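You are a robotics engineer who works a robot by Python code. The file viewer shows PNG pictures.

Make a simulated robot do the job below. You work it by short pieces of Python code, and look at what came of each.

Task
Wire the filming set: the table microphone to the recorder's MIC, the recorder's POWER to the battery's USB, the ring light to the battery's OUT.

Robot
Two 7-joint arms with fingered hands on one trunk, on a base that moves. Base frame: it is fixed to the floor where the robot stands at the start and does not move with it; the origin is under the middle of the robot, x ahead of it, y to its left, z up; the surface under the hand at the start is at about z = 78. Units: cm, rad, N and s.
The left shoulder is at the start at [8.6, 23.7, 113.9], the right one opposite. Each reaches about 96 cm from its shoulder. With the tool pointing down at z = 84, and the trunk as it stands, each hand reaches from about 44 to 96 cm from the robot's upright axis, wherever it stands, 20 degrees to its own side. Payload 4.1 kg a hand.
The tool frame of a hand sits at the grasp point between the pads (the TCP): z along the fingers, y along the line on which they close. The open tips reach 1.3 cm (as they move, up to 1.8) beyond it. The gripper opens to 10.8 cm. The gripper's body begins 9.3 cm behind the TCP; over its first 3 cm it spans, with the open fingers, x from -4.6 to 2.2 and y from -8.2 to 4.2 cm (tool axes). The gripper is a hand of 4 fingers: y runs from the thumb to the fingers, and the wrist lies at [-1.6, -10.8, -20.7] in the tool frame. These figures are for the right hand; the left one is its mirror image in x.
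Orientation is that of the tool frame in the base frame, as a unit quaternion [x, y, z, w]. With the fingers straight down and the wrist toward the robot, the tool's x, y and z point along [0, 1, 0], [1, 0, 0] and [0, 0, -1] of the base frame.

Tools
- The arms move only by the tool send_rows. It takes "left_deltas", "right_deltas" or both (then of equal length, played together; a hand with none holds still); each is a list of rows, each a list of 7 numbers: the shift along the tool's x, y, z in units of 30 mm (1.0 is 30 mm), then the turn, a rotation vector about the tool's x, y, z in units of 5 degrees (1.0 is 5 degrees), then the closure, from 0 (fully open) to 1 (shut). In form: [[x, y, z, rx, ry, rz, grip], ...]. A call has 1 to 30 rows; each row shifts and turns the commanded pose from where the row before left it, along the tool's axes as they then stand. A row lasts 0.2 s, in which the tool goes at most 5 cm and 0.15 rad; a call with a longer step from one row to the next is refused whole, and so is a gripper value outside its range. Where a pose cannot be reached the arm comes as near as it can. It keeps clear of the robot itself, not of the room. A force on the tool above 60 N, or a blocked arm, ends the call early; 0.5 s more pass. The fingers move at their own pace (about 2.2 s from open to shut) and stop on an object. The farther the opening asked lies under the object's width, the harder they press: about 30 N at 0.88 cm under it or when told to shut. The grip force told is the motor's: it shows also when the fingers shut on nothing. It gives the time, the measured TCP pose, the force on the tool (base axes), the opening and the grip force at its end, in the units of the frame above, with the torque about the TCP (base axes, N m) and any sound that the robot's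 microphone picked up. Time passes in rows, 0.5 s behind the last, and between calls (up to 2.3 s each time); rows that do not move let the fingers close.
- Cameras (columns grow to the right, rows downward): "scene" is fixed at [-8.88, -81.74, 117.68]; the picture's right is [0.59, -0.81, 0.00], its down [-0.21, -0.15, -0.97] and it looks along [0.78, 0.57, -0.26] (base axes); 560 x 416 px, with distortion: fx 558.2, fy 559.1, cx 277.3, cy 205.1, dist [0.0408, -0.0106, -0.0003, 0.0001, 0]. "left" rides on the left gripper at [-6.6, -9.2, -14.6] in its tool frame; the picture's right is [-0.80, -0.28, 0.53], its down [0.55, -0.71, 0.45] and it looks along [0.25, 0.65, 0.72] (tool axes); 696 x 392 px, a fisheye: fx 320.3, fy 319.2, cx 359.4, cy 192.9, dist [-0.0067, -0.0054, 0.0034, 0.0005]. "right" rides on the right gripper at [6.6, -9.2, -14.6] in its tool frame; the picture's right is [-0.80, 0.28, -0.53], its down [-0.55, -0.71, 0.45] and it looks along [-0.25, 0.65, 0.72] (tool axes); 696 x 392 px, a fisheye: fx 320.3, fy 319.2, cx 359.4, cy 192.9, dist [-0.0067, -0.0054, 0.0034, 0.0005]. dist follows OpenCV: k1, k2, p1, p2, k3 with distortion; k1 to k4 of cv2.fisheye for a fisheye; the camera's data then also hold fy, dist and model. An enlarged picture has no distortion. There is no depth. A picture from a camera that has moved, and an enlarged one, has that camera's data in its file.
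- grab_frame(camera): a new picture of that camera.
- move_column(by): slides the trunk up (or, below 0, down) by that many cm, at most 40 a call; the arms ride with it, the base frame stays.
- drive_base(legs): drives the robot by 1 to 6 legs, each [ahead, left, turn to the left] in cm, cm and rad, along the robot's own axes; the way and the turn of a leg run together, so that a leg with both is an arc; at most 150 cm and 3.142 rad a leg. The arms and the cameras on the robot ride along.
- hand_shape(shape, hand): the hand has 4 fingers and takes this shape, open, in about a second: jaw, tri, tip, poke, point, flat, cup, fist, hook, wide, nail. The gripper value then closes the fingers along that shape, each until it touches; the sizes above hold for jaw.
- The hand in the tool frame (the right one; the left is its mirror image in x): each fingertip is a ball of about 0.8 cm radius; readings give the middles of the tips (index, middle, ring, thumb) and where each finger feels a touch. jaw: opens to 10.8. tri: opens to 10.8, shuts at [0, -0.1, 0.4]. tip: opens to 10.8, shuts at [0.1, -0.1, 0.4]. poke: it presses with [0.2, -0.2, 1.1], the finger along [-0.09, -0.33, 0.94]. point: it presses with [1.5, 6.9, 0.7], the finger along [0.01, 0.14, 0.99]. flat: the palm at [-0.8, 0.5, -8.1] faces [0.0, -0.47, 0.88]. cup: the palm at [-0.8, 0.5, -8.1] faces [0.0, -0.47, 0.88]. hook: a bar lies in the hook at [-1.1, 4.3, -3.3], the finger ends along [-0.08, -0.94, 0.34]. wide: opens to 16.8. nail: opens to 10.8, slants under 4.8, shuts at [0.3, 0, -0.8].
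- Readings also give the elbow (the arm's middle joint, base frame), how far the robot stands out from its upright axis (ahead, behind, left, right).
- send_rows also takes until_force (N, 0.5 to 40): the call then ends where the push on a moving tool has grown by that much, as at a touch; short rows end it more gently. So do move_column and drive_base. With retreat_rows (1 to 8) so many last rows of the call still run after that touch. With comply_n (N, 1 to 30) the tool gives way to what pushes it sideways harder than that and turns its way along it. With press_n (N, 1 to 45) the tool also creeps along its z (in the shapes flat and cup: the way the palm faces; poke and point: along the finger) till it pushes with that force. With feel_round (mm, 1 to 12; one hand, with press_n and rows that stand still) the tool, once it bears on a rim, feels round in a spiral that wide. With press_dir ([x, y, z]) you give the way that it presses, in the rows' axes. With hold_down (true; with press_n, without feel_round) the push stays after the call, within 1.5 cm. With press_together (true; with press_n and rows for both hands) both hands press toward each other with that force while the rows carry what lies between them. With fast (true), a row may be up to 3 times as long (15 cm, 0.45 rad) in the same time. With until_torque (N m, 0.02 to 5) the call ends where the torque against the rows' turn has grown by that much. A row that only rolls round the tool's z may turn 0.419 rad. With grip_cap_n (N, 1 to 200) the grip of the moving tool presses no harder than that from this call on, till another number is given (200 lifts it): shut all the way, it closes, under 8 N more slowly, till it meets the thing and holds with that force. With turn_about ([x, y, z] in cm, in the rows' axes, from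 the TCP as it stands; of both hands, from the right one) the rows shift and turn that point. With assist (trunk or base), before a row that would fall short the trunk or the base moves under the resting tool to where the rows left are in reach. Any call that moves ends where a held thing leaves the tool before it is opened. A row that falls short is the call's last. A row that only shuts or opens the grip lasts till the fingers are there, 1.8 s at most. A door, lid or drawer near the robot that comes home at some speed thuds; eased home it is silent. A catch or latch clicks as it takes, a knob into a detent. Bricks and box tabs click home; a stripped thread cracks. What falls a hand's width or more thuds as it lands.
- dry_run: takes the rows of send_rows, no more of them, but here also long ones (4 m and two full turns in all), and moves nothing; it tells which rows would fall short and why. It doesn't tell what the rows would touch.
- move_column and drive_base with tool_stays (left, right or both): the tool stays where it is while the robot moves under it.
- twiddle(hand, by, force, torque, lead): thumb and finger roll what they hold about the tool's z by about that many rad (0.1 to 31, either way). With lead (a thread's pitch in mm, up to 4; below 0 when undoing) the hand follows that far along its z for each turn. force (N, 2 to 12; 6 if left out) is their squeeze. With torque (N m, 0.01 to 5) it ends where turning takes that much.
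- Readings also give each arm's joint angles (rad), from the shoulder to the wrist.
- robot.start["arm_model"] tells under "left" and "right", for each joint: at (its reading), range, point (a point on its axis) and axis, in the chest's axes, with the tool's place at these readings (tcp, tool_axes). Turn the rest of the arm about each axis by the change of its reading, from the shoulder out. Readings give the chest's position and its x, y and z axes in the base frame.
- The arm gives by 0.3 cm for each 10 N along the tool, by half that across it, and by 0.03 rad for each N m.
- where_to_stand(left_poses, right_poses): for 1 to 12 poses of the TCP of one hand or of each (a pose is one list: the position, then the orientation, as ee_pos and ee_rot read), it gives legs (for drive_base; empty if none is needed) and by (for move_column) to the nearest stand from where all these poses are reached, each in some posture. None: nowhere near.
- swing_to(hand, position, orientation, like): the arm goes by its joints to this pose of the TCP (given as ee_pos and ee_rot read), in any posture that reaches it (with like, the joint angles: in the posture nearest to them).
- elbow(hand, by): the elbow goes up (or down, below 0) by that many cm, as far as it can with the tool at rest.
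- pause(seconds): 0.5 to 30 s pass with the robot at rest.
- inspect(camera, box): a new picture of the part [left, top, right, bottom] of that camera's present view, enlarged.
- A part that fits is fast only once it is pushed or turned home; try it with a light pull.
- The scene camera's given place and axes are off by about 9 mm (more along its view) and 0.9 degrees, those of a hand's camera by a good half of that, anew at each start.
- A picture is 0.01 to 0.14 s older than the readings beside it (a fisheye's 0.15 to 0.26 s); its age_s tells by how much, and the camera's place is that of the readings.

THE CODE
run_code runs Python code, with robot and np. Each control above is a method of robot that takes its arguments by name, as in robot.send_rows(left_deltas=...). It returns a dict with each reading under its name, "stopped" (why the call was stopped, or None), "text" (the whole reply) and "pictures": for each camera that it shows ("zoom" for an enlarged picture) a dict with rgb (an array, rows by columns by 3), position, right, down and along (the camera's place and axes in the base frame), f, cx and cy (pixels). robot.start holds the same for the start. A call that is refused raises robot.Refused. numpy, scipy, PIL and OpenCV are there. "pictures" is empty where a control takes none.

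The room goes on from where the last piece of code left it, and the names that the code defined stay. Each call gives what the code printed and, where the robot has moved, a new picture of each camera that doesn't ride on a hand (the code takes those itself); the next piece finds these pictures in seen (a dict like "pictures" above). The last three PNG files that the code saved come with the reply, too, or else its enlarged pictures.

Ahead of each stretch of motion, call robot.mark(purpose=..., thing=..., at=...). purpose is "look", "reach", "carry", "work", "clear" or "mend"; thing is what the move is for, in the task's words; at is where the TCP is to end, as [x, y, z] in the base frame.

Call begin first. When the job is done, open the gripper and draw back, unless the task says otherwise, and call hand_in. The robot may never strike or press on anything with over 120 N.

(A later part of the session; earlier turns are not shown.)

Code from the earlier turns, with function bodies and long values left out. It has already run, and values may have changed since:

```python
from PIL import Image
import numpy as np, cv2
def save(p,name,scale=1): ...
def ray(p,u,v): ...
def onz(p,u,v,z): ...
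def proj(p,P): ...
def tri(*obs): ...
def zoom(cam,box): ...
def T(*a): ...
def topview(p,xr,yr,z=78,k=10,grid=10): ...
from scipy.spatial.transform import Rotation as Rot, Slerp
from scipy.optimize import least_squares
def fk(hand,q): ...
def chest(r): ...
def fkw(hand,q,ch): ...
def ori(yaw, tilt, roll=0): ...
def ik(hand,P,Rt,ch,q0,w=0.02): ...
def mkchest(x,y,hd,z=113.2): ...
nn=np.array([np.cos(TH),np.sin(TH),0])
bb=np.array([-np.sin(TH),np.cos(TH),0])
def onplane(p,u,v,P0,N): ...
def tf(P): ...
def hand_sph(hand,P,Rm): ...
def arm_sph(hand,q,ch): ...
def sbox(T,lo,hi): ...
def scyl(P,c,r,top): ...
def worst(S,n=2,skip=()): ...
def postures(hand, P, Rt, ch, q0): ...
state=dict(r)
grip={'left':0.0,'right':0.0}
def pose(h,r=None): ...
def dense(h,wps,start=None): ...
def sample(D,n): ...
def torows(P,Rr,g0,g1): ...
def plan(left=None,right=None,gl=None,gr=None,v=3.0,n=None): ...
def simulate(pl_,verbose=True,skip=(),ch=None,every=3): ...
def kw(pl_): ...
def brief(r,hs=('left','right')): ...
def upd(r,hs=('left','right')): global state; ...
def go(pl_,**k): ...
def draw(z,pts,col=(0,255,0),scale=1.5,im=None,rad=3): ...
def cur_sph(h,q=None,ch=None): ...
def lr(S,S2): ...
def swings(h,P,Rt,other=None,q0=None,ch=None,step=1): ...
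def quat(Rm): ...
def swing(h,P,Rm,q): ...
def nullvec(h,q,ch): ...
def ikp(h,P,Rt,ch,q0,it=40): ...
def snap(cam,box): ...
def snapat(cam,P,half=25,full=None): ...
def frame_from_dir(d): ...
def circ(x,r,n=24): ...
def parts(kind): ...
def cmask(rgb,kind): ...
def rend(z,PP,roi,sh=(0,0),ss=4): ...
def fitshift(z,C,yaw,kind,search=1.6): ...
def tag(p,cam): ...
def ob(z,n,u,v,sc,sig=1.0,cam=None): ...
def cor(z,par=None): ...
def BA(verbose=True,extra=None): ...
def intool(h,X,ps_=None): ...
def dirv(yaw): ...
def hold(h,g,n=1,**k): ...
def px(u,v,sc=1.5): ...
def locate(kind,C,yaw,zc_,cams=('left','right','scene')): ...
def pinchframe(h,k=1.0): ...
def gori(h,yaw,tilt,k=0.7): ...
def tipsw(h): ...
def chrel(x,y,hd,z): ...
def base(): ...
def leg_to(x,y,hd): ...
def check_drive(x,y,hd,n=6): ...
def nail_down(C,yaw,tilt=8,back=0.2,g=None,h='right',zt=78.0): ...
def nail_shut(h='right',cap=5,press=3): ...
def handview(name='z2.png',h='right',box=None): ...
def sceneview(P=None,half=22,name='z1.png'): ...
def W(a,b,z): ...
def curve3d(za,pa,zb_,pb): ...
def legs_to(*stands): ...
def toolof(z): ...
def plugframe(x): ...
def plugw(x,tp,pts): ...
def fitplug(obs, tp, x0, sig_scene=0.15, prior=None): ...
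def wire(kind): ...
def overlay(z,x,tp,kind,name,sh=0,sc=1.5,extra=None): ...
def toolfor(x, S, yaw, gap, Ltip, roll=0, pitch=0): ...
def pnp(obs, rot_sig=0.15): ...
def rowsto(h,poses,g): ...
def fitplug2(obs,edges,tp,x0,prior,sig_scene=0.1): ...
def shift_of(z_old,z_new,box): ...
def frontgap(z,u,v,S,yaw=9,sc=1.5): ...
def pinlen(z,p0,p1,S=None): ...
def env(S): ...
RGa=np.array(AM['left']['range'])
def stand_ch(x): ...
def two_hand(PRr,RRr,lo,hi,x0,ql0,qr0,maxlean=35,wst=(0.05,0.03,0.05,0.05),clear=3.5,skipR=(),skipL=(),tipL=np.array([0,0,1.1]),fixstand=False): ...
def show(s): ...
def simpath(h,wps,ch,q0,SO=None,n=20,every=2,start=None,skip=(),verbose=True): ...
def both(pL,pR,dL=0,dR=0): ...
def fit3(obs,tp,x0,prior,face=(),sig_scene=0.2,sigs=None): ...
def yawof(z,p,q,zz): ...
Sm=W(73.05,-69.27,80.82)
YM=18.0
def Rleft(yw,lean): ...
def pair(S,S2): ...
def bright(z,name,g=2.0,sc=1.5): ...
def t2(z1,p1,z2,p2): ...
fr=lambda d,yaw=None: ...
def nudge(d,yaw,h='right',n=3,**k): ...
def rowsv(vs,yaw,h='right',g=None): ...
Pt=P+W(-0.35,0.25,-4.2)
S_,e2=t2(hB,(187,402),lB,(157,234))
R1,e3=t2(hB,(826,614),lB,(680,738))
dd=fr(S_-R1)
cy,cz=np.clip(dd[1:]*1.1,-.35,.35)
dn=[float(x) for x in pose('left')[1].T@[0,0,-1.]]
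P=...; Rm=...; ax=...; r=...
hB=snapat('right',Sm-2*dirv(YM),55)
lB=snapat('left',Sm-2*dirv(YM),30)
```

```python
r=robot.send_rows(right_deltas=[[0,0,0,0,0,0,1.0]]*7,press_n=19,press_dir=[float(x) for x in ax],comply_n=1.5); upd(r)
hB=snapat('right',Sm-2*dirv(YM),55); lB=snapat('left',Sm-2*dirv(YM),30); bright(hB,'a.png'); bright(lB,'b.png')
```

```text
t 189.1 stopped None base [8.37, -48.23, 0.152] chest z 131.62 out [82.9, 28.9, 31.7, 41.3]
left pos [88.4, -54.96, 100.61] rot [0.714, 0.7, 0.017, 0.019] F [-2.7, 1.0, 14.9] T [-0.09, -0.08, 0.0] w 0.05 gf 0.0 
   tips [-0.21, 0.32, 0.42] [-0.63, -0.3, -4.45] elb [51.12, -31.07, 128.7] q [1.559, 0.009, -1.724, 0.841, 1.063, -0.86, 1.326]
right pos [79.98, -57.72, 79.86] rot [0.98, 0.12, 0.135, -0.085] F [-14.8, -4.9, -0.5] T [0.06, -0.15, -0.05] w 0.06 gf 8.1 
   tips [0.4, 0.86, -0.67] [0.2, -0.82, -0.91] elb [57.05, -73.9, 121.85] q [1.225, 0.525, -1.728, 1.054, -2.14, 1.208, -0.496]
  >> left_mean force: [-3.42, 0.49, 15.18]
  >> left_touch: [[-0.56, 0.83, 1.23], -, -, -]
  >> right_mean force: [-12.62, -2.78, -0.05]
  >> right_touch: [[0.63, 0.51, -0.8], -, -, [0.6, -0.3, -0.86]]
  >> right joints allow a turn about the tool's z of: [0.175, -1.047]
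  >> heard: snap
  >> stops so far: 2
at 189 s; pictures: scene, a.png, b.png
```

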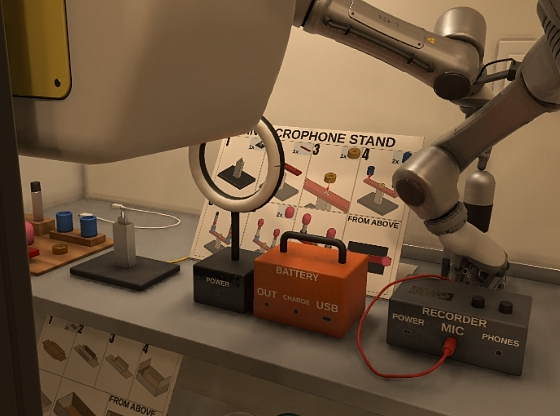

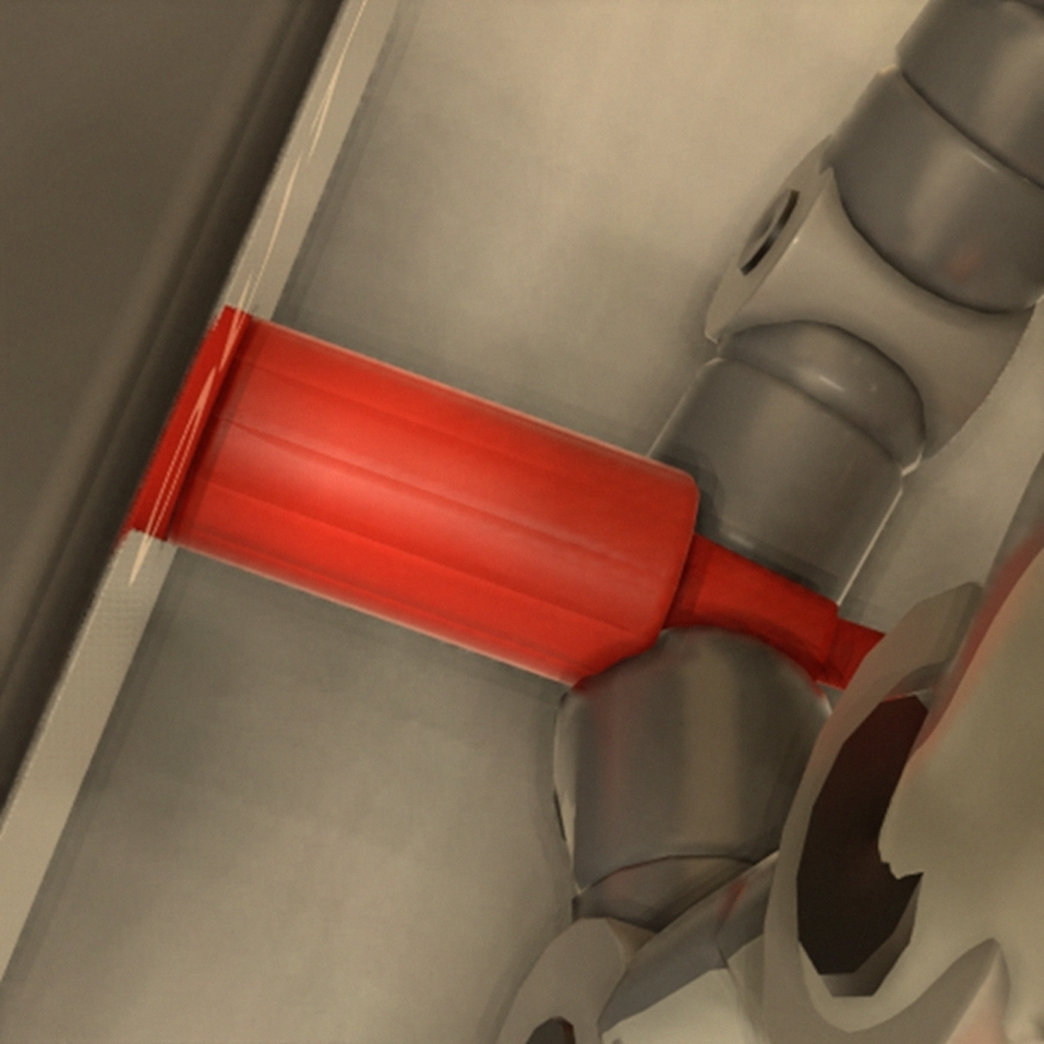

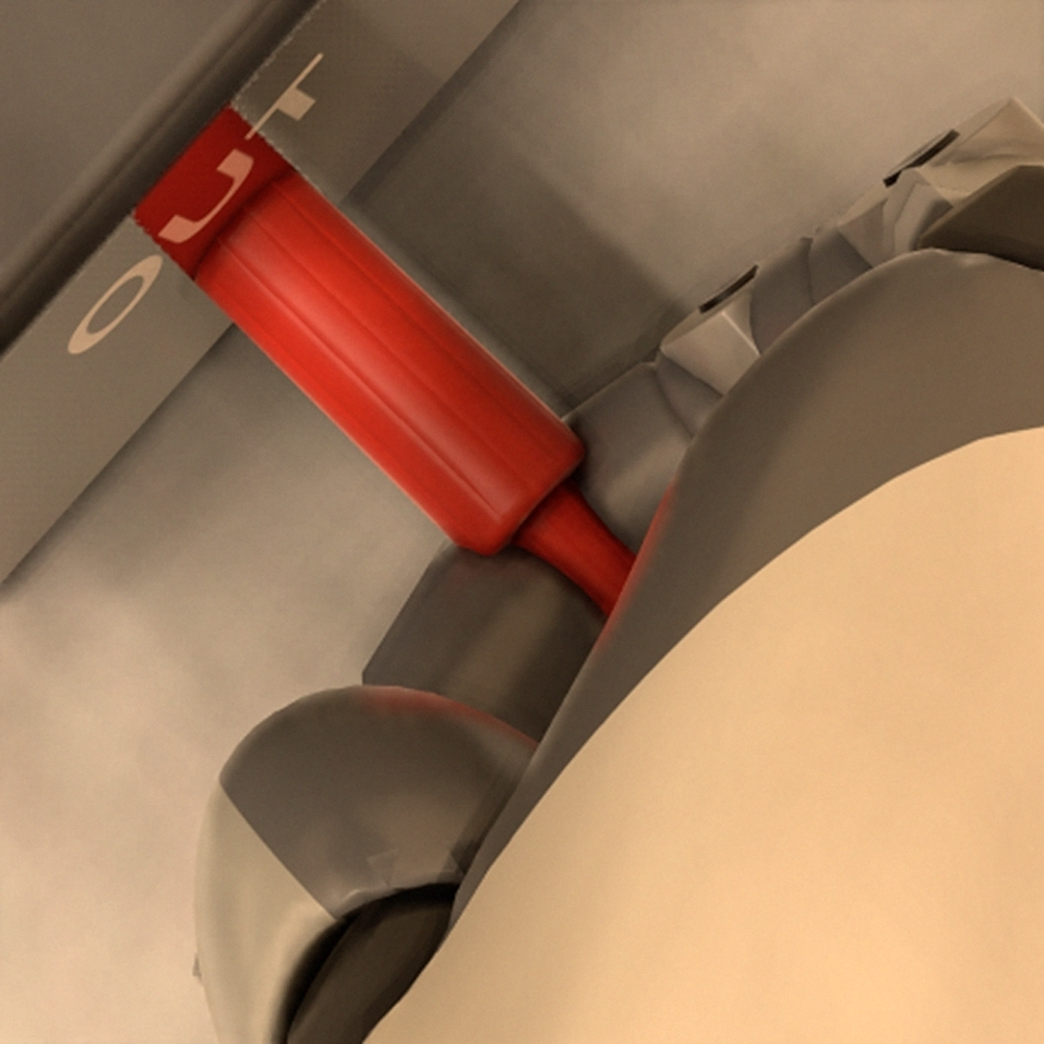

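```python
r=robot.send_rows(right_deltas=rowsv([[-0.14,0,0]]*6+[[0,0,0]]*2,YM)); upd(r,('right',)); print(fr(np.array(r['right_mean force'])))
lB=snapat('left',Sm-2*dirv(YM),30); bright(lB,'a.png')
zW=snap('scene',[50,170,215,285]); bright(zW,'b.png',1.2)
CA=np.array([72.2,35.8,78.45]); YA=97.7
def one_hand(h,poses,x0,q0,lbs=(-15,-110,-25,105),ubs=(7,2,22,143),wst=(0.03,0.03,0.03,0.03),clear=4,skip=()):
    n=len(poses)
    def res(y):
        ch=stand_ch(y[:4]); out=[]
        for k,(Pp,Rp) in enumerate(poses):
            q=y[4+7*k:11+7*k]; p,R_,_,_=fkw(h,q,ch); S=arm_sph(h,q,ch); e=np.min([v for kk,v in env(S).items() if kk not in skip],axis=0)
            out+=[5*(p-Pp),100*Rot.from_matrix(R_@Rp.T).as_rotvec(),np.maximum(0,clear-e),10*np.maximum(0,0.35-np.minimum(q-RGa[:,0],RGa[:,1]-q)),[10*max(0,0.7-q[3]),10*max(0,0.0-q[1])],0.2*(q-q0)]
        return np.r_[np.concatenate(out),(y[:4]-x0)*np.array(wst)]
    lb=np.r_[lbs,np.tile(RGa[:,0],n)]; ub=np.r_[ubs,np.tile(RGa[:,1],n)]
    r=least_squares(res,np.clip(np.r_[x0,np.tile(q0,n)],lb+1e-3,ub-1e-3),bounds=(lb,ub),x_scale=np.r_[10,10,10,10,np.full(7*n,.3)],max_nfev=80)
    ch=stand_ch(r.x[:4]); print('cost',round(r.cost,2),'stand',r.x[:4].round(1))
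    for k in range(n):
        q=r.x[4+7*k:11+7*k]; S=cur_sph(h,q,ch); print('  ',q.round(2),'elb',tf(S[22,:3]).round(0),worst(S,3,('table',)+tuple(skip)))
    return r.x
for tilt in (14,20):
    Rg=ori(YA,tilt); Pg=CA+[0,0,0.3]-0.4*dirv(YA)-Rg@[0.12,0,-0.84]
    yA=one_hand('right',[(Pg,Rg)],np.array([5,-8,9,128]),np.array([1.2,0.1,-1.5,0.9,-2.0,1.2,-1.2]))
```

```text
t 191.2 stopped None base [8.38, -48.23, 0.152] chest z 131.5 out [83.0, 28.9, 31.8, 41.6]
right pos [79.71, -57.81, 79.89] rot [0.98, 0.121, 0.134, -0.085] F [1.8, 1.5, 0.6] T [0.02, 0.02, 0.03] w 0.0 gf 8.1 
   tips [0.36, 0.77, -0.67] [0.2, -0.82, -0.91] elb [57.4, -73.86, 122.18] q [1.229, 0.536, -1.73, 1.082, -2.143, 1.211, -0.48]
  >> left_mean force: [-2.77, -0.09, 15.04]
  >> left_touch: [[-0.59, 0.75, 1.18], -, -, -]
  >> right_mean force: [1.66, 1.6, 0.04]
  >> right_touch: [[0.42, 0.4, -0.94], -, -, [0.37, -0.13, -1.01]]
  >> right joints allow a turn about the tool's z of: [0.175, -1.047]
  >> stops so far: 2
[2.07 1.01 0.04]
cost 0.07 stand [  7.   -0.2  14.6 122.8]
   [ 1.29  0.03 -1.42  0.7  -2.35  0.82 -1.69] elb [ 52.  -9. 112.] [(2.4, 'tube1', 15), (3.4, 'tube2', 16), (6.4, 'board', 10)]
cost 0.06 stand [  7.   -1.1  14.1 123. ]
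   [ 1.28  0.03 -1.43  0.7  -2.34  0.72 -1.63] elb [ 52. -11. 111.] [(2.7, 'tube1', 16), (4.4, 'tube2', 16), (5.7, 'cup2', 14)]
at 191 s; pictures: scene, a.png, b.png
```

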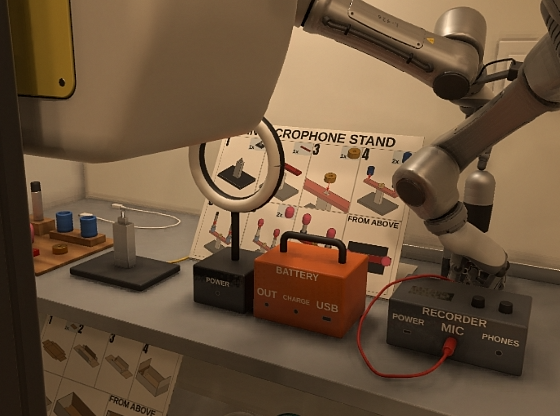

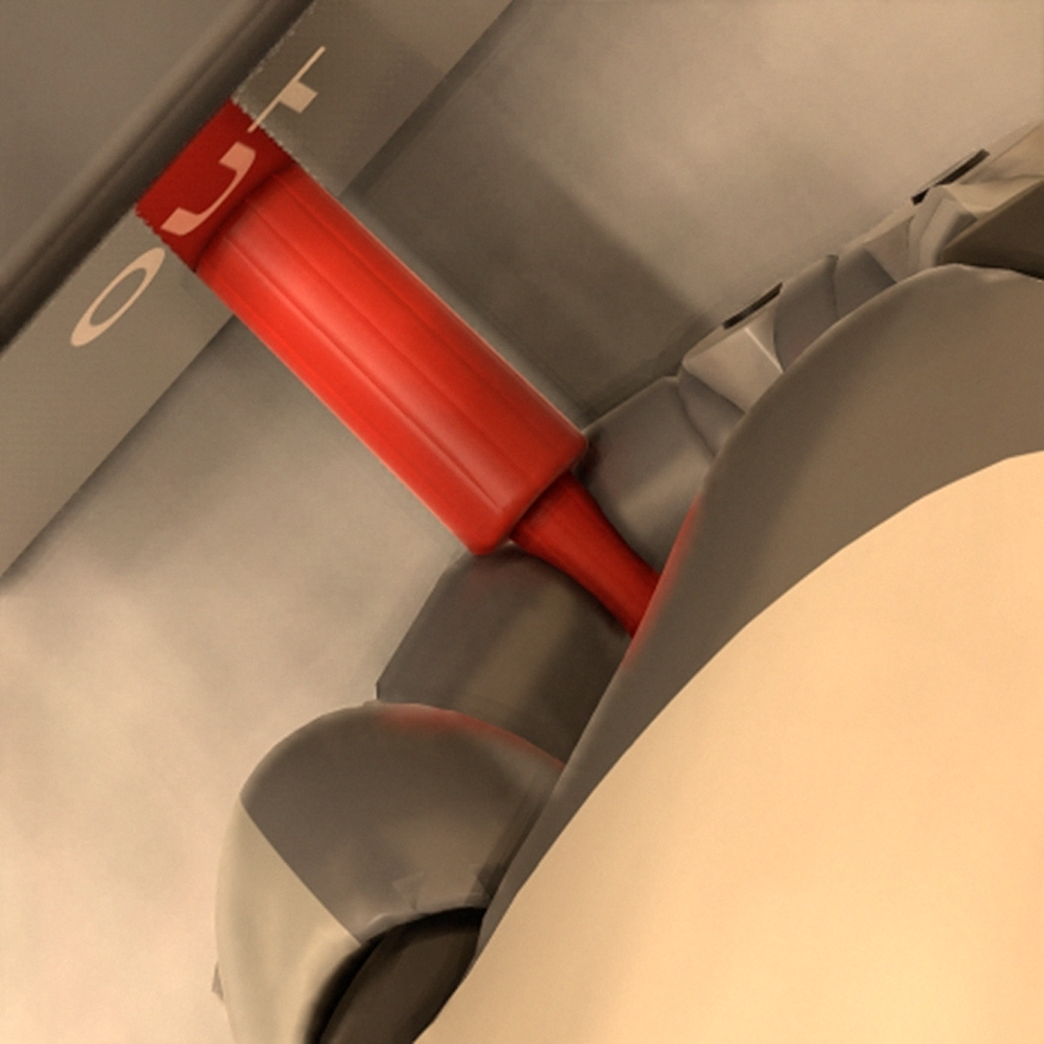

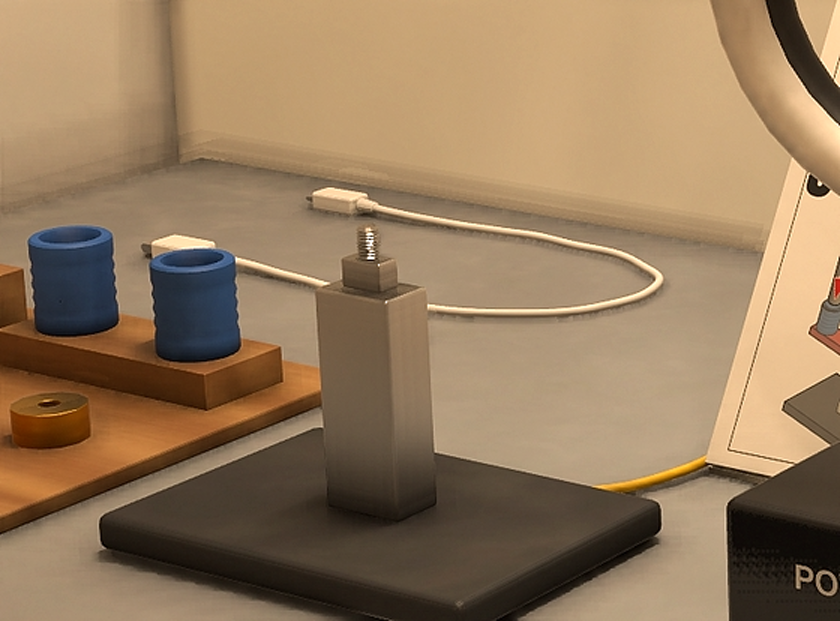

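```python
pts=[np.array([70.6,18.6,78.7])+k*dirv(59) for k in (2,0,-2,-5,-8,-12)]+[np.array([86.55,0.92,78.7]),CA,np.array([83.1,37.6,78.45])]
Image.fromarray(draw(cor(zW),pts,(255,0,0))).save('a.png')
g=robot.grab_frame(camera='left')['pictures']['left']; save(g,'b.png',1.5)
print([tf(p).round(1) for p in pts])
```

```text
[array([73.9,  8.9, 78.7]), array([72.6,  7.3, 78.7]), array([71.4,  5.8, 78.7]), array([69.4,  3.5, 78.7]), array([67.5,  1.2, 78.7]), array([64.9, -1.9, 78.7]), array([ 85.6, -12.6,  78.7]), array([76.9, 24.1, 78.4]), array([88. , 24.1, 78.4])]
at 191 s; pictures: a.png, b.png
```

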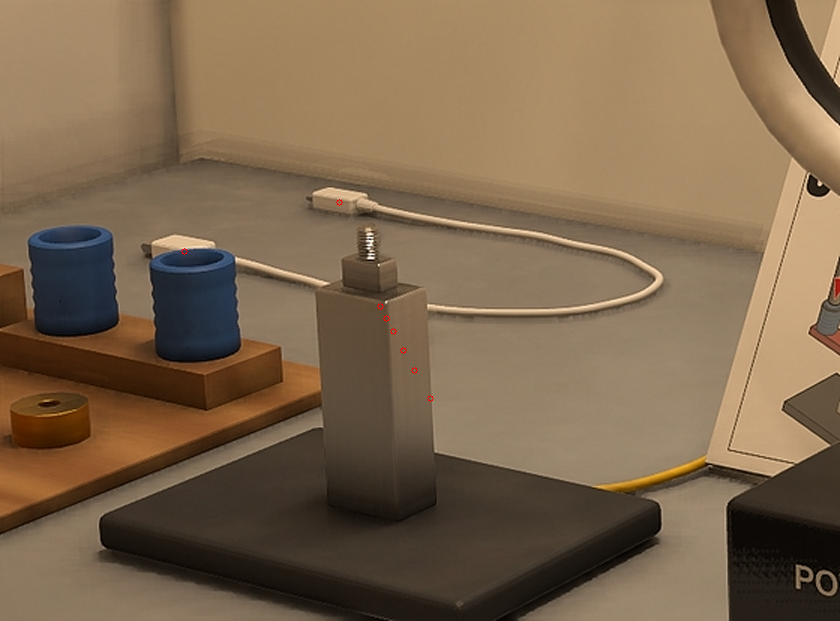

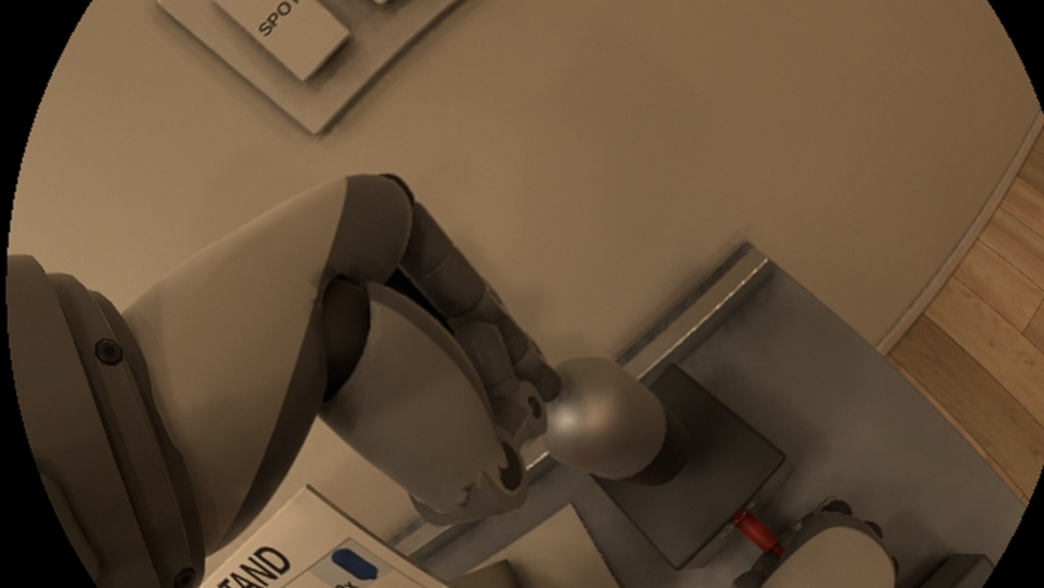

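```python
PLc,RLc=pose('left'); PRc,RRc=pose('right')
wl=[(PLc+W(-0.5,0.5,7),RLc),(W(72,-48,124),RLc),(W(66,-26,137),RLc)]
wr=[(PRc+W(-0.7,0,8),RRc),(W(64,-72,100),ori(30,18,3)),(W(60,-68,117),ori(62,20))]
pl=both(plan(left=wl,gl=0.,n=16),plan(right=wr,gr=0.78,n=16),0,4)
qs=simulate(pl,skip=('table',)); d=robot.dry_run(**kw(pl)); print(len(pl['left']['rows']),d['text'][:100])
for t in np.linspace(0,1,7):
    st=np.array([0.7,-49,8.7,131.5])*(1-t)+np.array([7,-1,14,131.5])*t; ch=stand_ch(st)
    print(st.round(0),worst(cur_sph('left',qs['left'],ch),2),worst(cur_sph('right',qs['right'],ch),2))
chA=stand_ch([7,-1,14,123]); print(worst(cur_sph('left',qs['left'],chA),2),worst(cur_sph('right',qs['right'],chA),2))
Rg=ori(YA,20); PgA=CA+[0,0,0.3]-0.4*dirv(YA)-Rg@[0.12,0,-0.84]
simpath('right',[(W(73,8,102),ori(88,20)),(PgA+W(0,-1,12),Rg),(PgA,Rg)],chA,qs['right'],cur_sph('left',qs['left'],chA),n=12,skip=('table',))
```

```text
0  l [ 89. -55. 101.] e0.0 elb[ 51. -32. 128.] [(1.7, 'mic', 9), (6.2, 'card', 6)] r [ 80. -58.  80.] e0.0 elb[ 57. -74. 122.] [(2.6, 'micbase', 0), (2.7, 'rec', 8)] LR 4.8
3  l [ 87. -54. 110.] e0.0 elb[ 52. -28. 135.] [(9.7, 'wall', 1), (10.4, 'card', 7)] r [ 80. -58.  80.] e0.0 elb[ 57. -74. 122.] [(2.6, 'micbase', 0), (2.7, 'rec', 8)] LR 10.3
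6  l [ 83. -45. 118.] e0.0 elb[ 50. -16. 142.] [(12.8, 'wall', 1), (14.4, 'card', 0)] r [ 80. -58.  83.] e0.0 elb[ 58. -75. 124.] [(2.8, 'micbase', 0), (4.0, 'card', 16)] LR 12.4
9  l [ 78. -35. 125.] e0.0 elb[ 45.  -6. 147.] [(16.0, 'wall', 1), (21.4, 'card', 0)] r [ 78. -59.  92.] e0.0 elb[ 58. -78. 131.] [(7.2, 'mic', 0), (8.2, 'rec', 7)] LR 16.4
12  l [ 73. -25. 132.] e0.0 elb[ 38.   2. 150.] [(19.0, 'wall', 1), (23.9, 'ring', 9)] r [ 75. -61.  99.] e0.0 elb[ 56. -83. 137.] [(10.7, 'mic', 0), (14.4, 'rec', 9)] LR 27.5
15  l [ 70. -16. 136.] e0.0 elb[ 31.   6. 151.] [(21.4, 'wall', 1), (28.1, 'ring', 9)] r [ 72. -61. 107.] e0.0 elb[ 54. -87. 143.] [(14.8, 'mic', 0), (20.9, 'card', 9)] LR 33.3
18  l [ 69. -15. 137.] e0.0 elb[ 30.   6. 151.] [(21.6, 'wall', 1), (28.7, 'ring', 9)] r [ 70. -59. 115.] e0.0 elb[ 51. -90. 147.] [(20.4, 'mic', 0), (23.3, 'card', 0)] LR 30.3
20  l [ 69. -15. 137.] e0.0 elb[ 30.   6. 151.] [(21.6, 'wall', 1), (28.7, 'ring', 9)] r [ 70. -58. 117.] e0.0 elb[ 50. -91. 148.] [(22.2, 'mic', 0), (24.0, 'card', 0)] LR 28.9
q end {'left': array([ 1.91,  1.33, -1.46,  1.97,  1.51, -1.16,  0.96]), 'right': array([ 1.81,  1.2 , -1.67,  2.07, -2.03,  1.23, -1.  ])}
20 every row is in reach
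left fingertips at the last pose, as now bent (base frame): [[69.9, -15.6, 136
[  1. -49.   9. 132.] [(21.4, 'wall', 1), (28.9, 'ring', 9)] [(22.3, 'mic', 0), (24.1, 'card', 0)]
[  2. -41.  10. 132.] [(20.6, 'wall', 1), (24.1, 'lwall', 22)] [(20.2, 'card', 0), (20.4, 'ring', 9)]
[  3. -33.  10. 132.] [(15.6, 'lwall', 22), (20.0, 'wall', 1)] [(14.3, 'ring', 9), (18.9, 'card', 0)]
[  4. -25.  11. 132.] [(7.2, 'lwall', 22), (19.3, 'wall', 1)] [(10.5, 'ring', 9), (18.0, 'card', 0)]
[  5. -17.  12. 132.] [(-1.2, 'lwall', 22), (18.6, 'wall', 1)] [(10.2, 'ring', 9), (17.1, 'card', 0)]
[  6.  -9.  13. 132.] [(-9.6, 'lwall', 22), (18.0, 'wall', 1)] [(13.1, 'ring', 6), (16.4, 'card', 0)]
[  7.  -1.  14. 132.] [(-18.0, 'lwall', 22), (17.3, 'wall', 1)] [(15.6, 'card', 0), (17.4, 'ring', 6)]
[(-18.0, 'lwall', 22), (17.3, 'wall', 1)] [(9.4, 'card', 0), (13.1, 'ring', 6)]
0 [ 68. -15. 109.] e0.0 elb [ 46. -46. 140.] [(9.4, 'card', 0), (13.1, 'ring', 6)] LR 28.9 [ 1.81  1.2  -1.67  2.07 -2.03  1.23 -1.  ]
2 [ 69.  -8. 108.] e0.0 elb [ 49. -41. 139.] [(9.5, 'card', 4), (16.4, 'ring', 25)] LR 24.7 [ 1.8   1.05 -1.65  1.98 -2.04  1.19 -1.03]
4 [ 72.   3. 104.] e0.0 elb [ 54. -33. 136.] [(13.5, 'card', 8), (15.9, 'wall', 1)] LR 19.9 [ 1.75  0.79 -1.63  1.77 -2.07  1.1  -1.12]
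6 [ 74.  13. 100.] e0.0 elb [ 56. -24. 132.] [(13.3, 'wall', 1), (14.5, 'ring', 22)] LR 14.7 [ 1.69  0.54 -1.62  1.48 -2.08  0.99 -1.25]
8 [77. 21. 93.] e0.0 elb [ 56. -16. 125.] [(10.1, 'tube1', 9), (10.8, 'wall', 1)] LR 16.1 [ 1.6   0.27 -1.62  1.1  -2.07  0.84 -1.45]
10 [77. 24. 83.] e0.0 elb [ 54. -11. 117.] [(6.3, 'tube1', 16), (7.5, 'tube2', 16)] LR 23.7 [ 1.45  0.1  -1.66  0.82 -2.13  0.71 -1.5 ]
12 [77. 24. 78.] e0.0 elb [ 52. -10. 114.] [(2.7, 'tube1', 16), (4.4, 'tube2', 16)] LR 28.1 [ 1.37  0.02 -1.67  0.68 -2.15  0.64 -1.54]
at 191 s; pictures: scene
```

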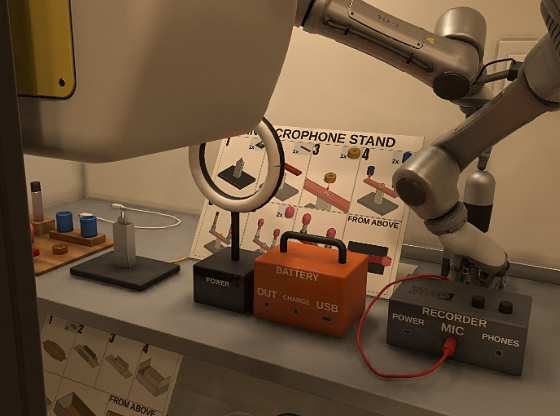

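```python
ch=chest(state); qT=np.array([0.72,0.14,-0.2,2.06,-0.7,-1.1,0.6]); PT,RT,pts_,_=fkw('left',qT,ch); print(tf(PT),tf(pts_[3]),tf(RT.T).round(2))
Rmid=Rot.from_rotvec(0.45*Rot.from_matrix(RT@RLc.T).as_rotvec()).as_matrix()@RLc
wl=[(PLc+W(-0.5,0.5,7),RLc),(W(74,-52,122),Rmid),(PT,RT)]
pl=both(plan(left=wl,gl=0.,n=18),plan(right=wr,gr=0.78,n=16),0,4)
qs=simulate(pl,skip=('table',)); d=robot.dry_run(**kw(pl)); print(len(pl['left']['rows']),d['text'][:100])
chA=stand_ch([7,-2,14,123]); print(worst(cur_sph('left',qs['left'],chA),2),worst(cur_sph('left',qT,chA),2))
```

```text
[ 69.81 -26.62 138.91] [ 36.13 -23.82 104.97] [[-0.27  0.96 -0.07]
 [ 0.31  0.15  0.94]
 [ 0.91  0.23 -0.33]]
0  l [ 89. -55. 101.] e0.0 elb[ 51. -32. 128.] [(1.7, 'mic', 9), (6.2, 'card', 6)] r [ 80. -58.  80.] e0.0 elb[ 57. -74. 122.] [(2.6, 'micbase', 0), (2.7, 'rec', 8)] LR 4.8
3  l [ 88. -54. 109.] e0.0 elb[ 52. -28. 134.] [(9.5, 'wall', 1), (9.7, 'card', 6)] r [ 80. -58.  80.] e0.0 elb[ 57. -74. 122.] [(2.6, 'micbase', 0), (2.7, 'rec', 8)] LR 9.6
6  l [ 84. -47. 117.] e0.0 elb[ 51. -18. 140.] [(12.8, 'wall', 1), (13.5, 'card', 9)] r [ 80. -58.  83.] e0.0 elb[ 58. -75. 124.] [(2.8, 'micbase', 0), (4.0, 'card', 16)] LR 9.0
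9  l [ 81. -38. 123.] e0.0 elb[ 49. -11. 142.] [(16.1, 'wall', 0), (19.2, 'card', 9)] r [ 78. -59.  92.] e0.0 elb[ 58. -78. 131.] [(7.2, 'mic', 0), (8.2, 'rec', 7)] LR 8.0
12  l [ 78. -30. 130.] e0.0 elb[ 45.  -4. 144.] [(18.6, 'wall', 0), (19.1, 'ring', 15)] r [ 75. -61.  99.] e0.0 elb[ 56. -83. 137.] [(10.7, 'mic', 0), (14.4, 'rec', 9)] LR 10.0
15  l [ 75. -21. 136.] e0.0 elb[ 40.   2. 145.] [(18.7, 'ring', 15), (20.8, 'wall', 0)] r [ 72. -61. 107.] e0.0 elb[ 54. -87. 143.] [(14.8, 'mic', 0), (20.9, 'card', 9)] LR 15.5
18  l [ 73. -15. 139.] e0.0 elb[ 36.   5. 146.] [(19.0, 'ring', 15), (21.8, 'wall', 0)] r [ 70. -59. 115.] e0.0 elb[ 51. -90. 147.] [(20.4, 'mic', 0), (23.3, 'card', 0)] LR 17.1
20  l [ 73. -15. 139.] e0.0 elb[ 36.   5. 146.] [(19.0, 'ring', 15), (21.8, 'wall', 0)] r [ 70. -58. 117.] e0.0 elb[ 50. -91. 148.] [(22.2, 'mic', 0), (24.0, 'card', 0)] LR 16.7
q end {'left': array([ 1.74,  1.16, -1.87,  2.19, -0.19, -1.72,  2.12]), 'right': array([ 1.81,  1.2 , -1.67,  2.07, -2.03,  1.23, -1.  ])}
20 every row is in reach
left fingertips at the last pose, as now bent (base frame): [[74.0, -15.3, 138
[(-15.0, 'lwall', 22), (17.6, 'wall', 0)] [(6.4, 'balls', 22), (7.8, 'lwall', 22)]
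at 191 s; pictures: scene
```

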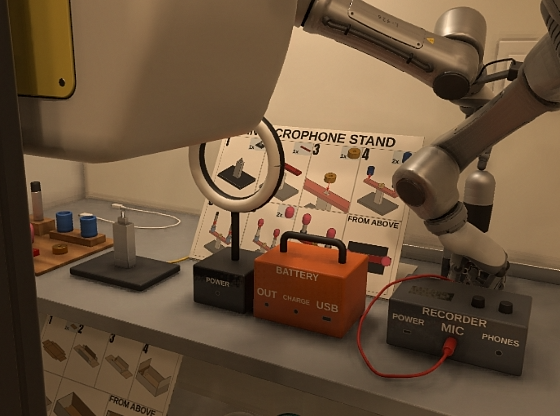

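```python
ql0=np.array(state['left_joint angles'])
P1=PLc+W(-3,4,14); q1,e=ik('left',P1,RLc,ch,ql0,w=0.2); print(q1)
SRup=cur_sph('right',qs['right'],ch)
for t in np.linspace(0,1,9):
    q=q1+(qT-q1)*t; p=fkw('left',q,ch)[0]; S=cur_sph('left',q,ch); u=(PT-P1)/np.linalg.norm(PT-P1); dv=(p-P1)-((p-P1)@u)*u
    print(round(t,2),tf(p).round(0),'dev',np.linalg.norm(dv).round(1),'elb',tf(S[22,:3]).round(0),worst(S,2),'LR',lr(S,cur_sph('right')),lr(S,SRup))
```

```text
[ 1.75  0.3  -1.63  1.29  1.12 -1.05  1.4 ]
0.0 [ 76. -64. 115.] dev 0.0 elb [ 47. -31. 139.] [(11.8, 'wall', 1), (12.6, 'card', 0)] LR 12.0 1.7
0.12 [ 72. -69. 115.] dev 4.8 elb [ 48. -30. 135.] [(15.4, 'wall', 7), (16.2, 'card', 7)] LR 8.7 -2.7
0.25 [ 70. -72. 118.] dev 9.5 elb [ 48. -29. 130.] [(12.8, 'ring', 22), (18.0, 'wall', 7)] LR 7.1 -4.8
0.38 [ 69. -73. 123.] dev 13.5 elb [ 47. -29. 126.] [(8.9, 'ring', 22), (19.4, 'wall', 7)] LR 7.8 -5.9
0.5 [ 70. -71. 128.] dev 16.1 elb [ 46. -28. 121.] [(5.7, 'ring', 22), (19.7, 'wall', 7)] LR 11.2 -3.7
0.62 [ 71. -64. 134.] dev 16.5 elb [ 44. -27. 117.] [(4.0, 'ring', 22), (17.8, 'ringpole', 22)] LR 16.3 -3.7
0.75 [ 73. -54. 138.] dev 14.1 elb [ 42. -26. 113.] [(4.1, 'ring', 22), (15.4, 'ringpole', 22)] LR 22.0 1.4
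0.88 [ 73. -41. 140.] dev 8.6 elb [ 39. -25. 109.] [(6.0, 'ring', 22), (14.3, 'ringpole', 22)] LR 27.0 8.5
1.0 [ 70. -27. 139.] dev 0.0 elb [ 36. -24. 105.] [(8.9, 'ring', 24), (14.9, 'ringpole', 22)] LR 31.7 16.7
at 191 s; pictures: none, as the robot has not moved
```

```python
RLp=Rot.from_rotvec(-np.radians(8)*bb).as_matrix()@RLc
wl=[(PLc+W(-0.3,0.3,7),RLc),(W(78,-60,128),RLc),(W(71.5,-52,151),RLp)]
pl=both(plan(left=wl,gl=0.,n=17),plan(right=wr,gr=0.78,n=16),0,4)
qs=simulate(pl,skip=('table',)); d=robot.dry_run(**kw(pl)); print(len(pl['left']['rows']),d['text'][:100])
for st in ([7,-2,14,131.5],[7,-2,14,123]):
    chA=stand_ch(st); S=cur_sph('left',qs['left'],chA); print(worst(S,2),tf(S[22,:3]))
q,mn,ml=simpath('right',[(W(73,8,102),ori(88,20)),(PgA+W(0,-1,12),Rg),(PgA,Rg)],chA,qs['right'],S,n=12,skip=('table',),every=4)
q,mn,ml=simpath('right',[(PgA+W(0,-1,10),Rg),(W(74,10,104),ori(92,20)),(W(72,-4,118),ori(85,20))],chA,q,S,n=12,skip=('table',),every=4)
```

```text
0  l [ 89. -55. 101.] e0.0 elb[ 51. -32. 128.] [(1.7, 'mic', 9), (6.2, 'card', 6)] r [ 80. -58.  80.] e0.0 elb[ 57. -74. 122.] [(2.6, 'micbase', 0), (2.7, 'rec', 8)] LR 4.8
3  l [ 88. -55. 109.] e0.0 elb[ 52. -29. 134.] [(9.1, 'wall', 1), (9.7, 'card', 6)] r [ 80. -58.  80.] e0.0 elb[ 57. -74. 122.] [(2.6, 'micbase', 0), (2.7, 'rec', 8)] LR 9.8
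6  l [ 87. -51. 119.] e0.0 elb[ 51. -25. 141.] [(9.3, 'wall', 1), (16.2, 'card', 9)] r [ 80. -58.  83.] e0.0 elb[ 58. -75. 124.] [(2.8, 'micbase', 0), (4.0, 'card', 16)] LR 14.3
9  l [ 86. -47. 129.] e0.0 elb[ 50. -21. 146.] [(9.7, 'wall', 1), (25.0, 'card', 0)] r [ 78. -59.  92.] e0.0 elb[ 58. -78. 131.] [(7.2, 'mic', 0), (8.2, 'rec', 7)] LR 17.0
12  l [ 84. -44. 139.] e0.0 elb[ 47. -18. 152.] [(11.9, 'wall', 1), (35.0, 'ring', 21)] r [ 75. -61.  99.] e0.0 elb[ 56. -83. 137.] [(10.7, 'mic', 0), (14.4, 'rec', 9)] LR 22.4
15  l [ 80. -41. 148.] e0.0 elb[ 44. -15. 156.] [(15.4, 'wall', 1), (39.0, 'ring', 20)] r [ 72. -61. 107.] e0.0 elb[ 54. -87. 143.] [(14.8, 'mic', 0), (20.9, 'card', 9)] LR 25.0
18  l [ 79. -40. 151.] e0.0 elb[ 43. -15. 158.] [(16.7, 'wall', 1), (39.8, 'ring', 20)] r [ 70. -59. 115.] e0.0 elb[ 51. -90. 147.] [(20.4, 'mic', 0), (23.3, 'card', 0)] LR 22.8
20  l [ 79. -40. 151.] e0.0 elb[ 43. -15. 158.] [(16.7, 'wall', 1), (39.8, 'ring', 20)] r [ 70. -58. 117.] e0.0 elb[ 50. -91. 148.] [(22.2, 'mic', 0), (24.0, 'card', 0)] LR 21.8
q end {'left': array([ 2.14,  0.68, -1.38,  1.4 ,  1.46, -1.33,  1.07]), 'right': array([ 1.81,  1.2 , -1.67,  2.07, -2.03,  1.23, -1.  ])}
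20 every row is in reach
left fingertips at the last pose, as now bent (base frame): [[79.7, -40.3, 149
[(4.8, 'lwall', 22), (10.1, 'wall', 1)] [ 43.64  29.21 157.68]
[(4.8, 'lwall', 22), (10.1, 'wall', 1)] [ 43.64  29.21 149.18]
0 [ 68. -16. 109.] e0.0 elb [ 46. -47. 140.] [(9.4, 'card', 0), (12.6, 'ring', 6)] LR 21.8 [ 1.81  1.2  -1.67  2.07 -2.03  1.23 -1.  ]
4 [ 72.   2. 105.] e0.0 elb [ 54. -34. 136.] [(13.2, 'card', 8), (16.0, 'wall', 1)] LR 18.8 [ 1.76  0.78 -1.63  1.76 -2.06  1.11 -1.11]
8 [77. 21. 93.] e0.0 elb [ 56. -16. 125.] [(10.2, 'tube1', 9), (10.8, 'wall', 1)] LR 22.4 [ 1.6   0.25 -1.61  1.07 -2.06  0.85 -1.46]
12 [77. 24. 78.] e0.0 elb [ 52. -10. 113.] [(2.7, 'tube1', 16), (4.4, 'tube2', 16)] LR 31.4 [ 1.37 -0.01 -1.66  0.62 -2.14  0.63 -1.58]
0 [77. 24. 78.] e0.0 elb [ 52. -10. 113.] [(2.7, 'tube1', 16), (4.4, 'tube2', 16)] LR 31.4 [ 1.37 -0.01 -1.66  0.62 -2.14  0.63 -1.58]
4 [76. 20. 94.] e0.0 elb [ 56. -17. 126.] [(10.4, 'tube1', 9), (11.1, 'wall', 1)] LR 22.2 [ 1.61  0.29 -1.62  1.13 -2.07  0.86 -1.43]
8 [ 73.   6. 108.] e0.0 elb [ 54. -32. 137.] [(14.1, 'wall', 1), (17.6, 'card', 7)] LR 14.0 [ 1.79  0.74 -1.58  1.63 -1.95  1.05 -1.33]
12 [ 72.  -4. 118.] e0.0 elb [ 49. -41. 142.] [(15.6, 'wall', 1), (17.0, 'card', 7)] LR 10.7 [ 1.89  1.03 -1.54  1.77 -1.79  1.14 -1.44]
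at 191 s; pictures: scene
```

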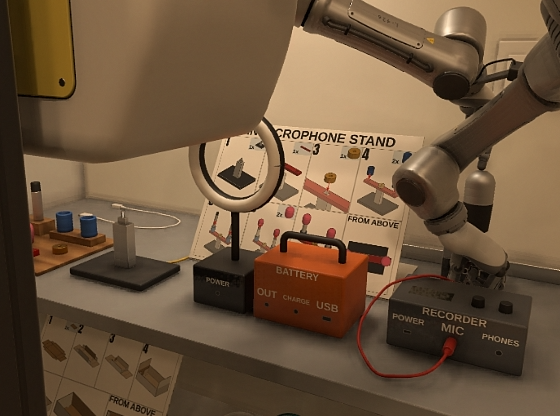

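```python
wl=[(PLc+W(-0.3,0.1,7),RLc),(W(78,-61,129),RLc),(W(71.5,-53,154),RLp)]
pl=both(plan(left=wl,gl=0.,n=17),plan(right=wr,gr=0.78,n=16),0,4)
robot.mark(purpose='clear',thing='microphone and red lead',at=[float(x) for x in wr[-1][0]])
go(pl)
qs={h:np.array(state[h+'_joint angles']) for h in ('left','right')}
for st in ([4,-25,11,131.5],[7,-2,14,131.5]):
    chA=stand_ch(st); S=cur_sph('left',qs['left'],chA); print(worst(S,2),tf(S[22,:3]),worst(cur_sph('right',qs['right'],chA),2))
z_=snap('scene',[340,160,560,416]); bright(z_,'a.png',1.3)
g=robot.grab_frame(camera='right')['pictures']['right']; save(g,'b.png',1.5)
g=robot.grab_frame(camera='left')['pictures']['left']; save(g,'c.png',1.5)
```

```text
t 196.2 stopped None base [8.38, -48.23, 0.152] chest z 131.64 out [75.9, 28.9, 32.4, 56.5]
left pos [79.57, -41.22, 153.36] rot [0.712, 0.697, 0.069, 0.055] F [0.1, -0.9, -1.0] T [0.02, 0.02, 0.0] w 0.05 gf 0.2 
   tips [-0.22, 0.15, 0.46] [-0.63, -0.3, -4.45] elb [42.74, -16.74, 158.78] q [2.18, 0.635, -1.363, 1.292, 1.492, -1.368, 1.005]
right pos [69.69, -57.96, 116.73] rot [0.844, 0.506, 0.152, -0.09] F [-0.7, 0.6, 0.3] T [0.0, 0.01, -0.01] w 2.53 gf 0.1 
   tips [0.19, 2.02, -0.75] [-0.04, -2.16, -0.95] elb [49.61, -90.72, 148.14] q [1.812, 1.21, -1.669, 2.107, -2.049, 1.248, -0.969]
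  >> left joints allow a turn about the tool's z of: [1.222, -1.047]
  >> right joints allow a turn about the tool's z of: [6.283, -2.967]
  >> stops so far: 2
  err left [ 0.66 -0.06 -0.64] [ 0.14  0.75 -0.01]
  err right [-0.21 -0.18 -0.27] [ 0.26 -0.26 -0.13]
[(13.2, 'wall', 1), (31.9, 'lwall', 22)] [ 41.84   2.08 158.64] [(10.2, 'ring', 9), (18.6, 'card', 0)]
[(7.0, 'lwall', 22), (10.2, 'wall', 1)] [ 43.37  27.03 158.64] [(16.1, 'card', 0), (16.3, 'ring', 6)]
at 196 s; pictures: scene, a.png, b.png, c.png
```

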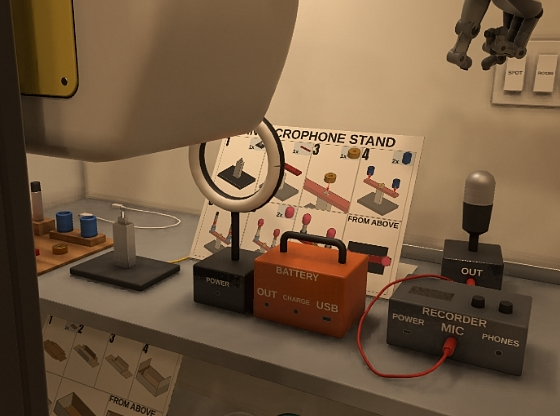

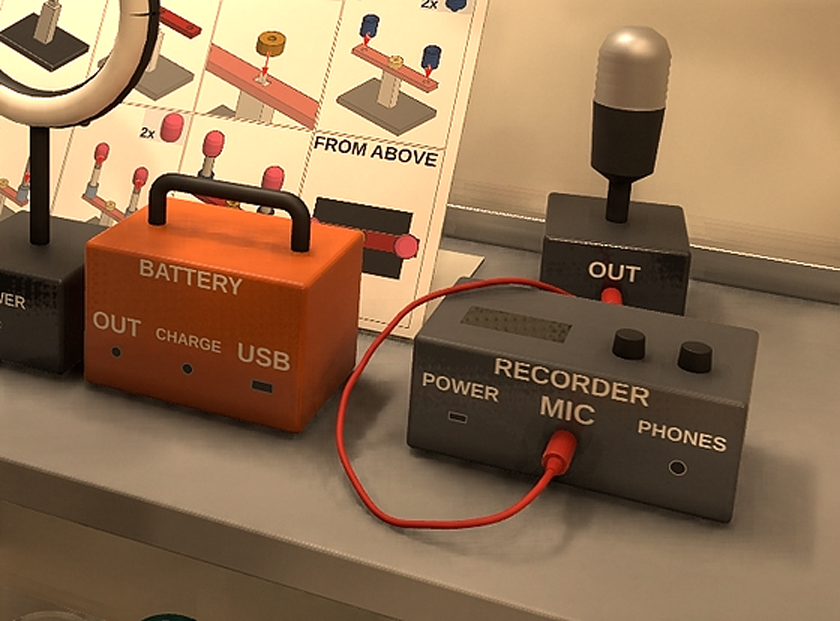

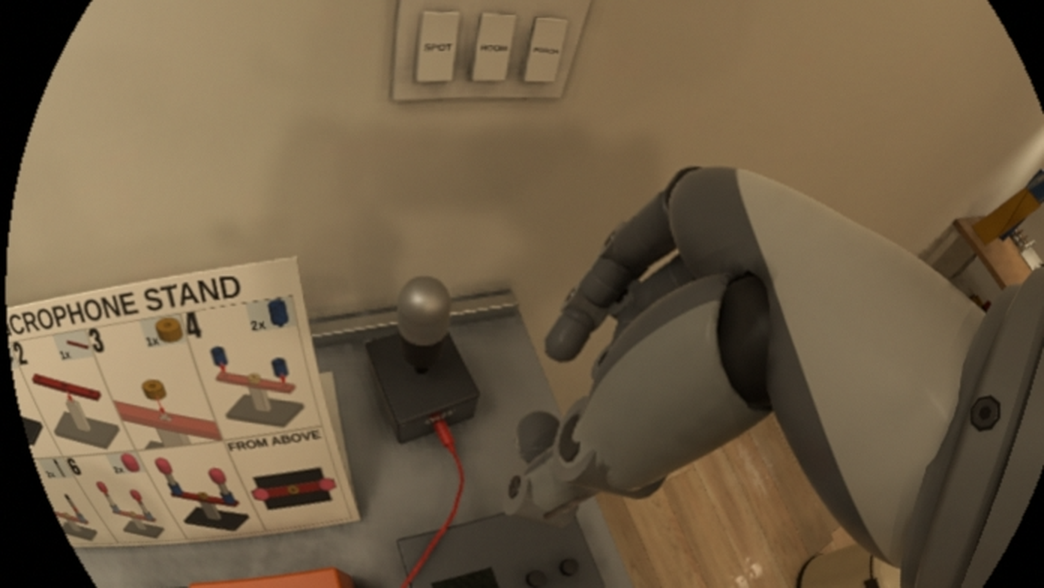

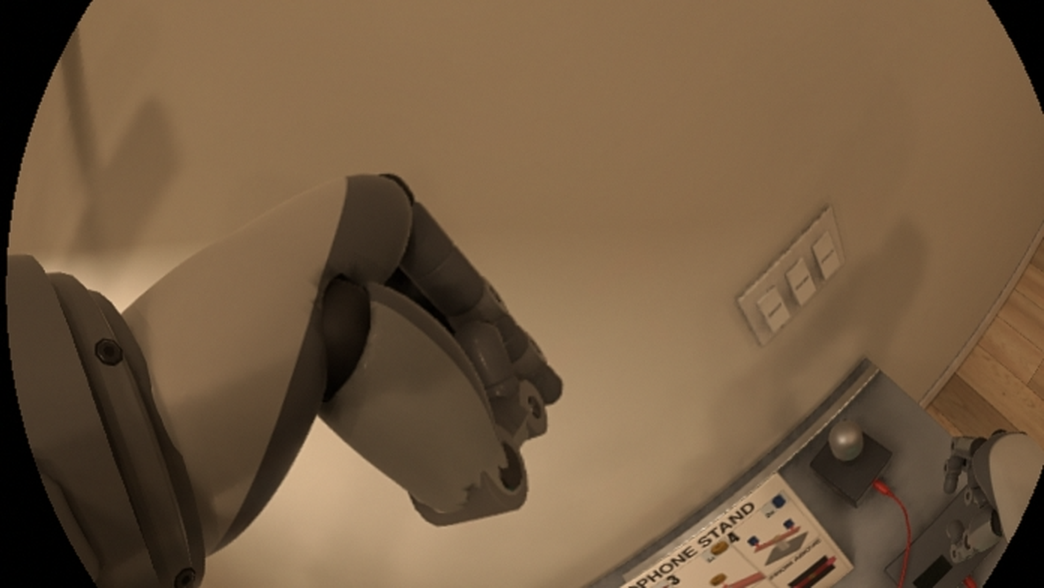

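```python
gl_=robot.grab_frame(camera='left')['pictures']['left']; gl_['cam']='left'; gr_=robot.grab_frame(camera='right')['pictures']['right']; gr_['cam']='right'
print(tf(np.array(gl_['position'])))
for uv in [(70,40),(95,210),(150,110),(130,230),(125,295),(330,470),(330,240)]:
    o,d=ray(cor(gl_),*px(*uv)); print(uv,tf(onplane(cor(gl_),*px(*uv),W(92.3,0,0),nn)).round(0),tf(d).round(2))
z_=snap('left',[0,0,200,260]); bright(z_,'a.png',1.3)
pics=[k for k,v in globals().items() if isinstance(v,dict) and 'rgb' in v]; print(pics)
for k in pics:
    v=globals()[k]; print(k,tf(np.array(v['position'])).round(0),tf(np.array(v['along'])).round(1),end='; ') if v['along'][2]>-0.2 else None
```

```text
[ 59.58 -57.7  166.06]
(70, 40) [ 92. -44. 184.] [0.83 0.35 0.44]
(95, 210) [ 92. -35. 175.] [0.8  0.56 0.21]
(150, 110) [ 92. -44. 175.] [0.9  0.37 0.24]
(130, 230) [ 92. -36. 171.] [0.82 0.56 0.13]
(125, 295) [ 92. -30. 169.] [0.76 0.64 0.07]
(330, 470) [ 92. -24. 143.] [ 0.62  0.64 -0.44]
(330, 240) [ 92. -45. 158.] [ 0.91  0.35 -0.23]
['L', 'pr', 'ps', 'z1', 'z2', 'z3', 'z', 'za', 'zb', 'zc', 'zd', 'ze', 'zf', 'zg', 'zz', 'zA', 'zC', 'zU', 'zP', 'L1', 'L2', 'R2', 'zs', 'L3', 'R3', 'cS1', 'cR1', 'cL1', 'R4', 'cR2', 'cS2', 'cR3', 'cS', 'cR', 'cL', 'Lf', 'cRb', 'cLb', 'cSb', 'Rf', 'zs1', 'Sc', 'z2c', 'z1c', 'zr1', 'zr2', 'zs2', 'Rc', 'zq', 'hA', 'hS', 'dR1', 'dR2', 'dS1', 'dS2', 'z1t', 'z2t', 'zft', 'zr3', 'eR1', 'zr4', 'tS', 'eR2', 'eR3', 'zr5', 'zr5b', 'dS2n', 'hS0', 'zr', 'g', 'zr6', 'zq2', 'dS3', 'z_', 'zr7', 'zr8', 'zm', 'zl', 'refRec', 'refBat', 'refMic', 'hF', 'lA', 'zB', 'hB', 'hM', 'lM', 'cl', 'lB', 'lD', 'zD', 'zW', 'gl_', 'gr_']
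Lf [ 60.  12. 135.] [0.7 0.5 0.5];
at 196 s; pictures: a.png
```

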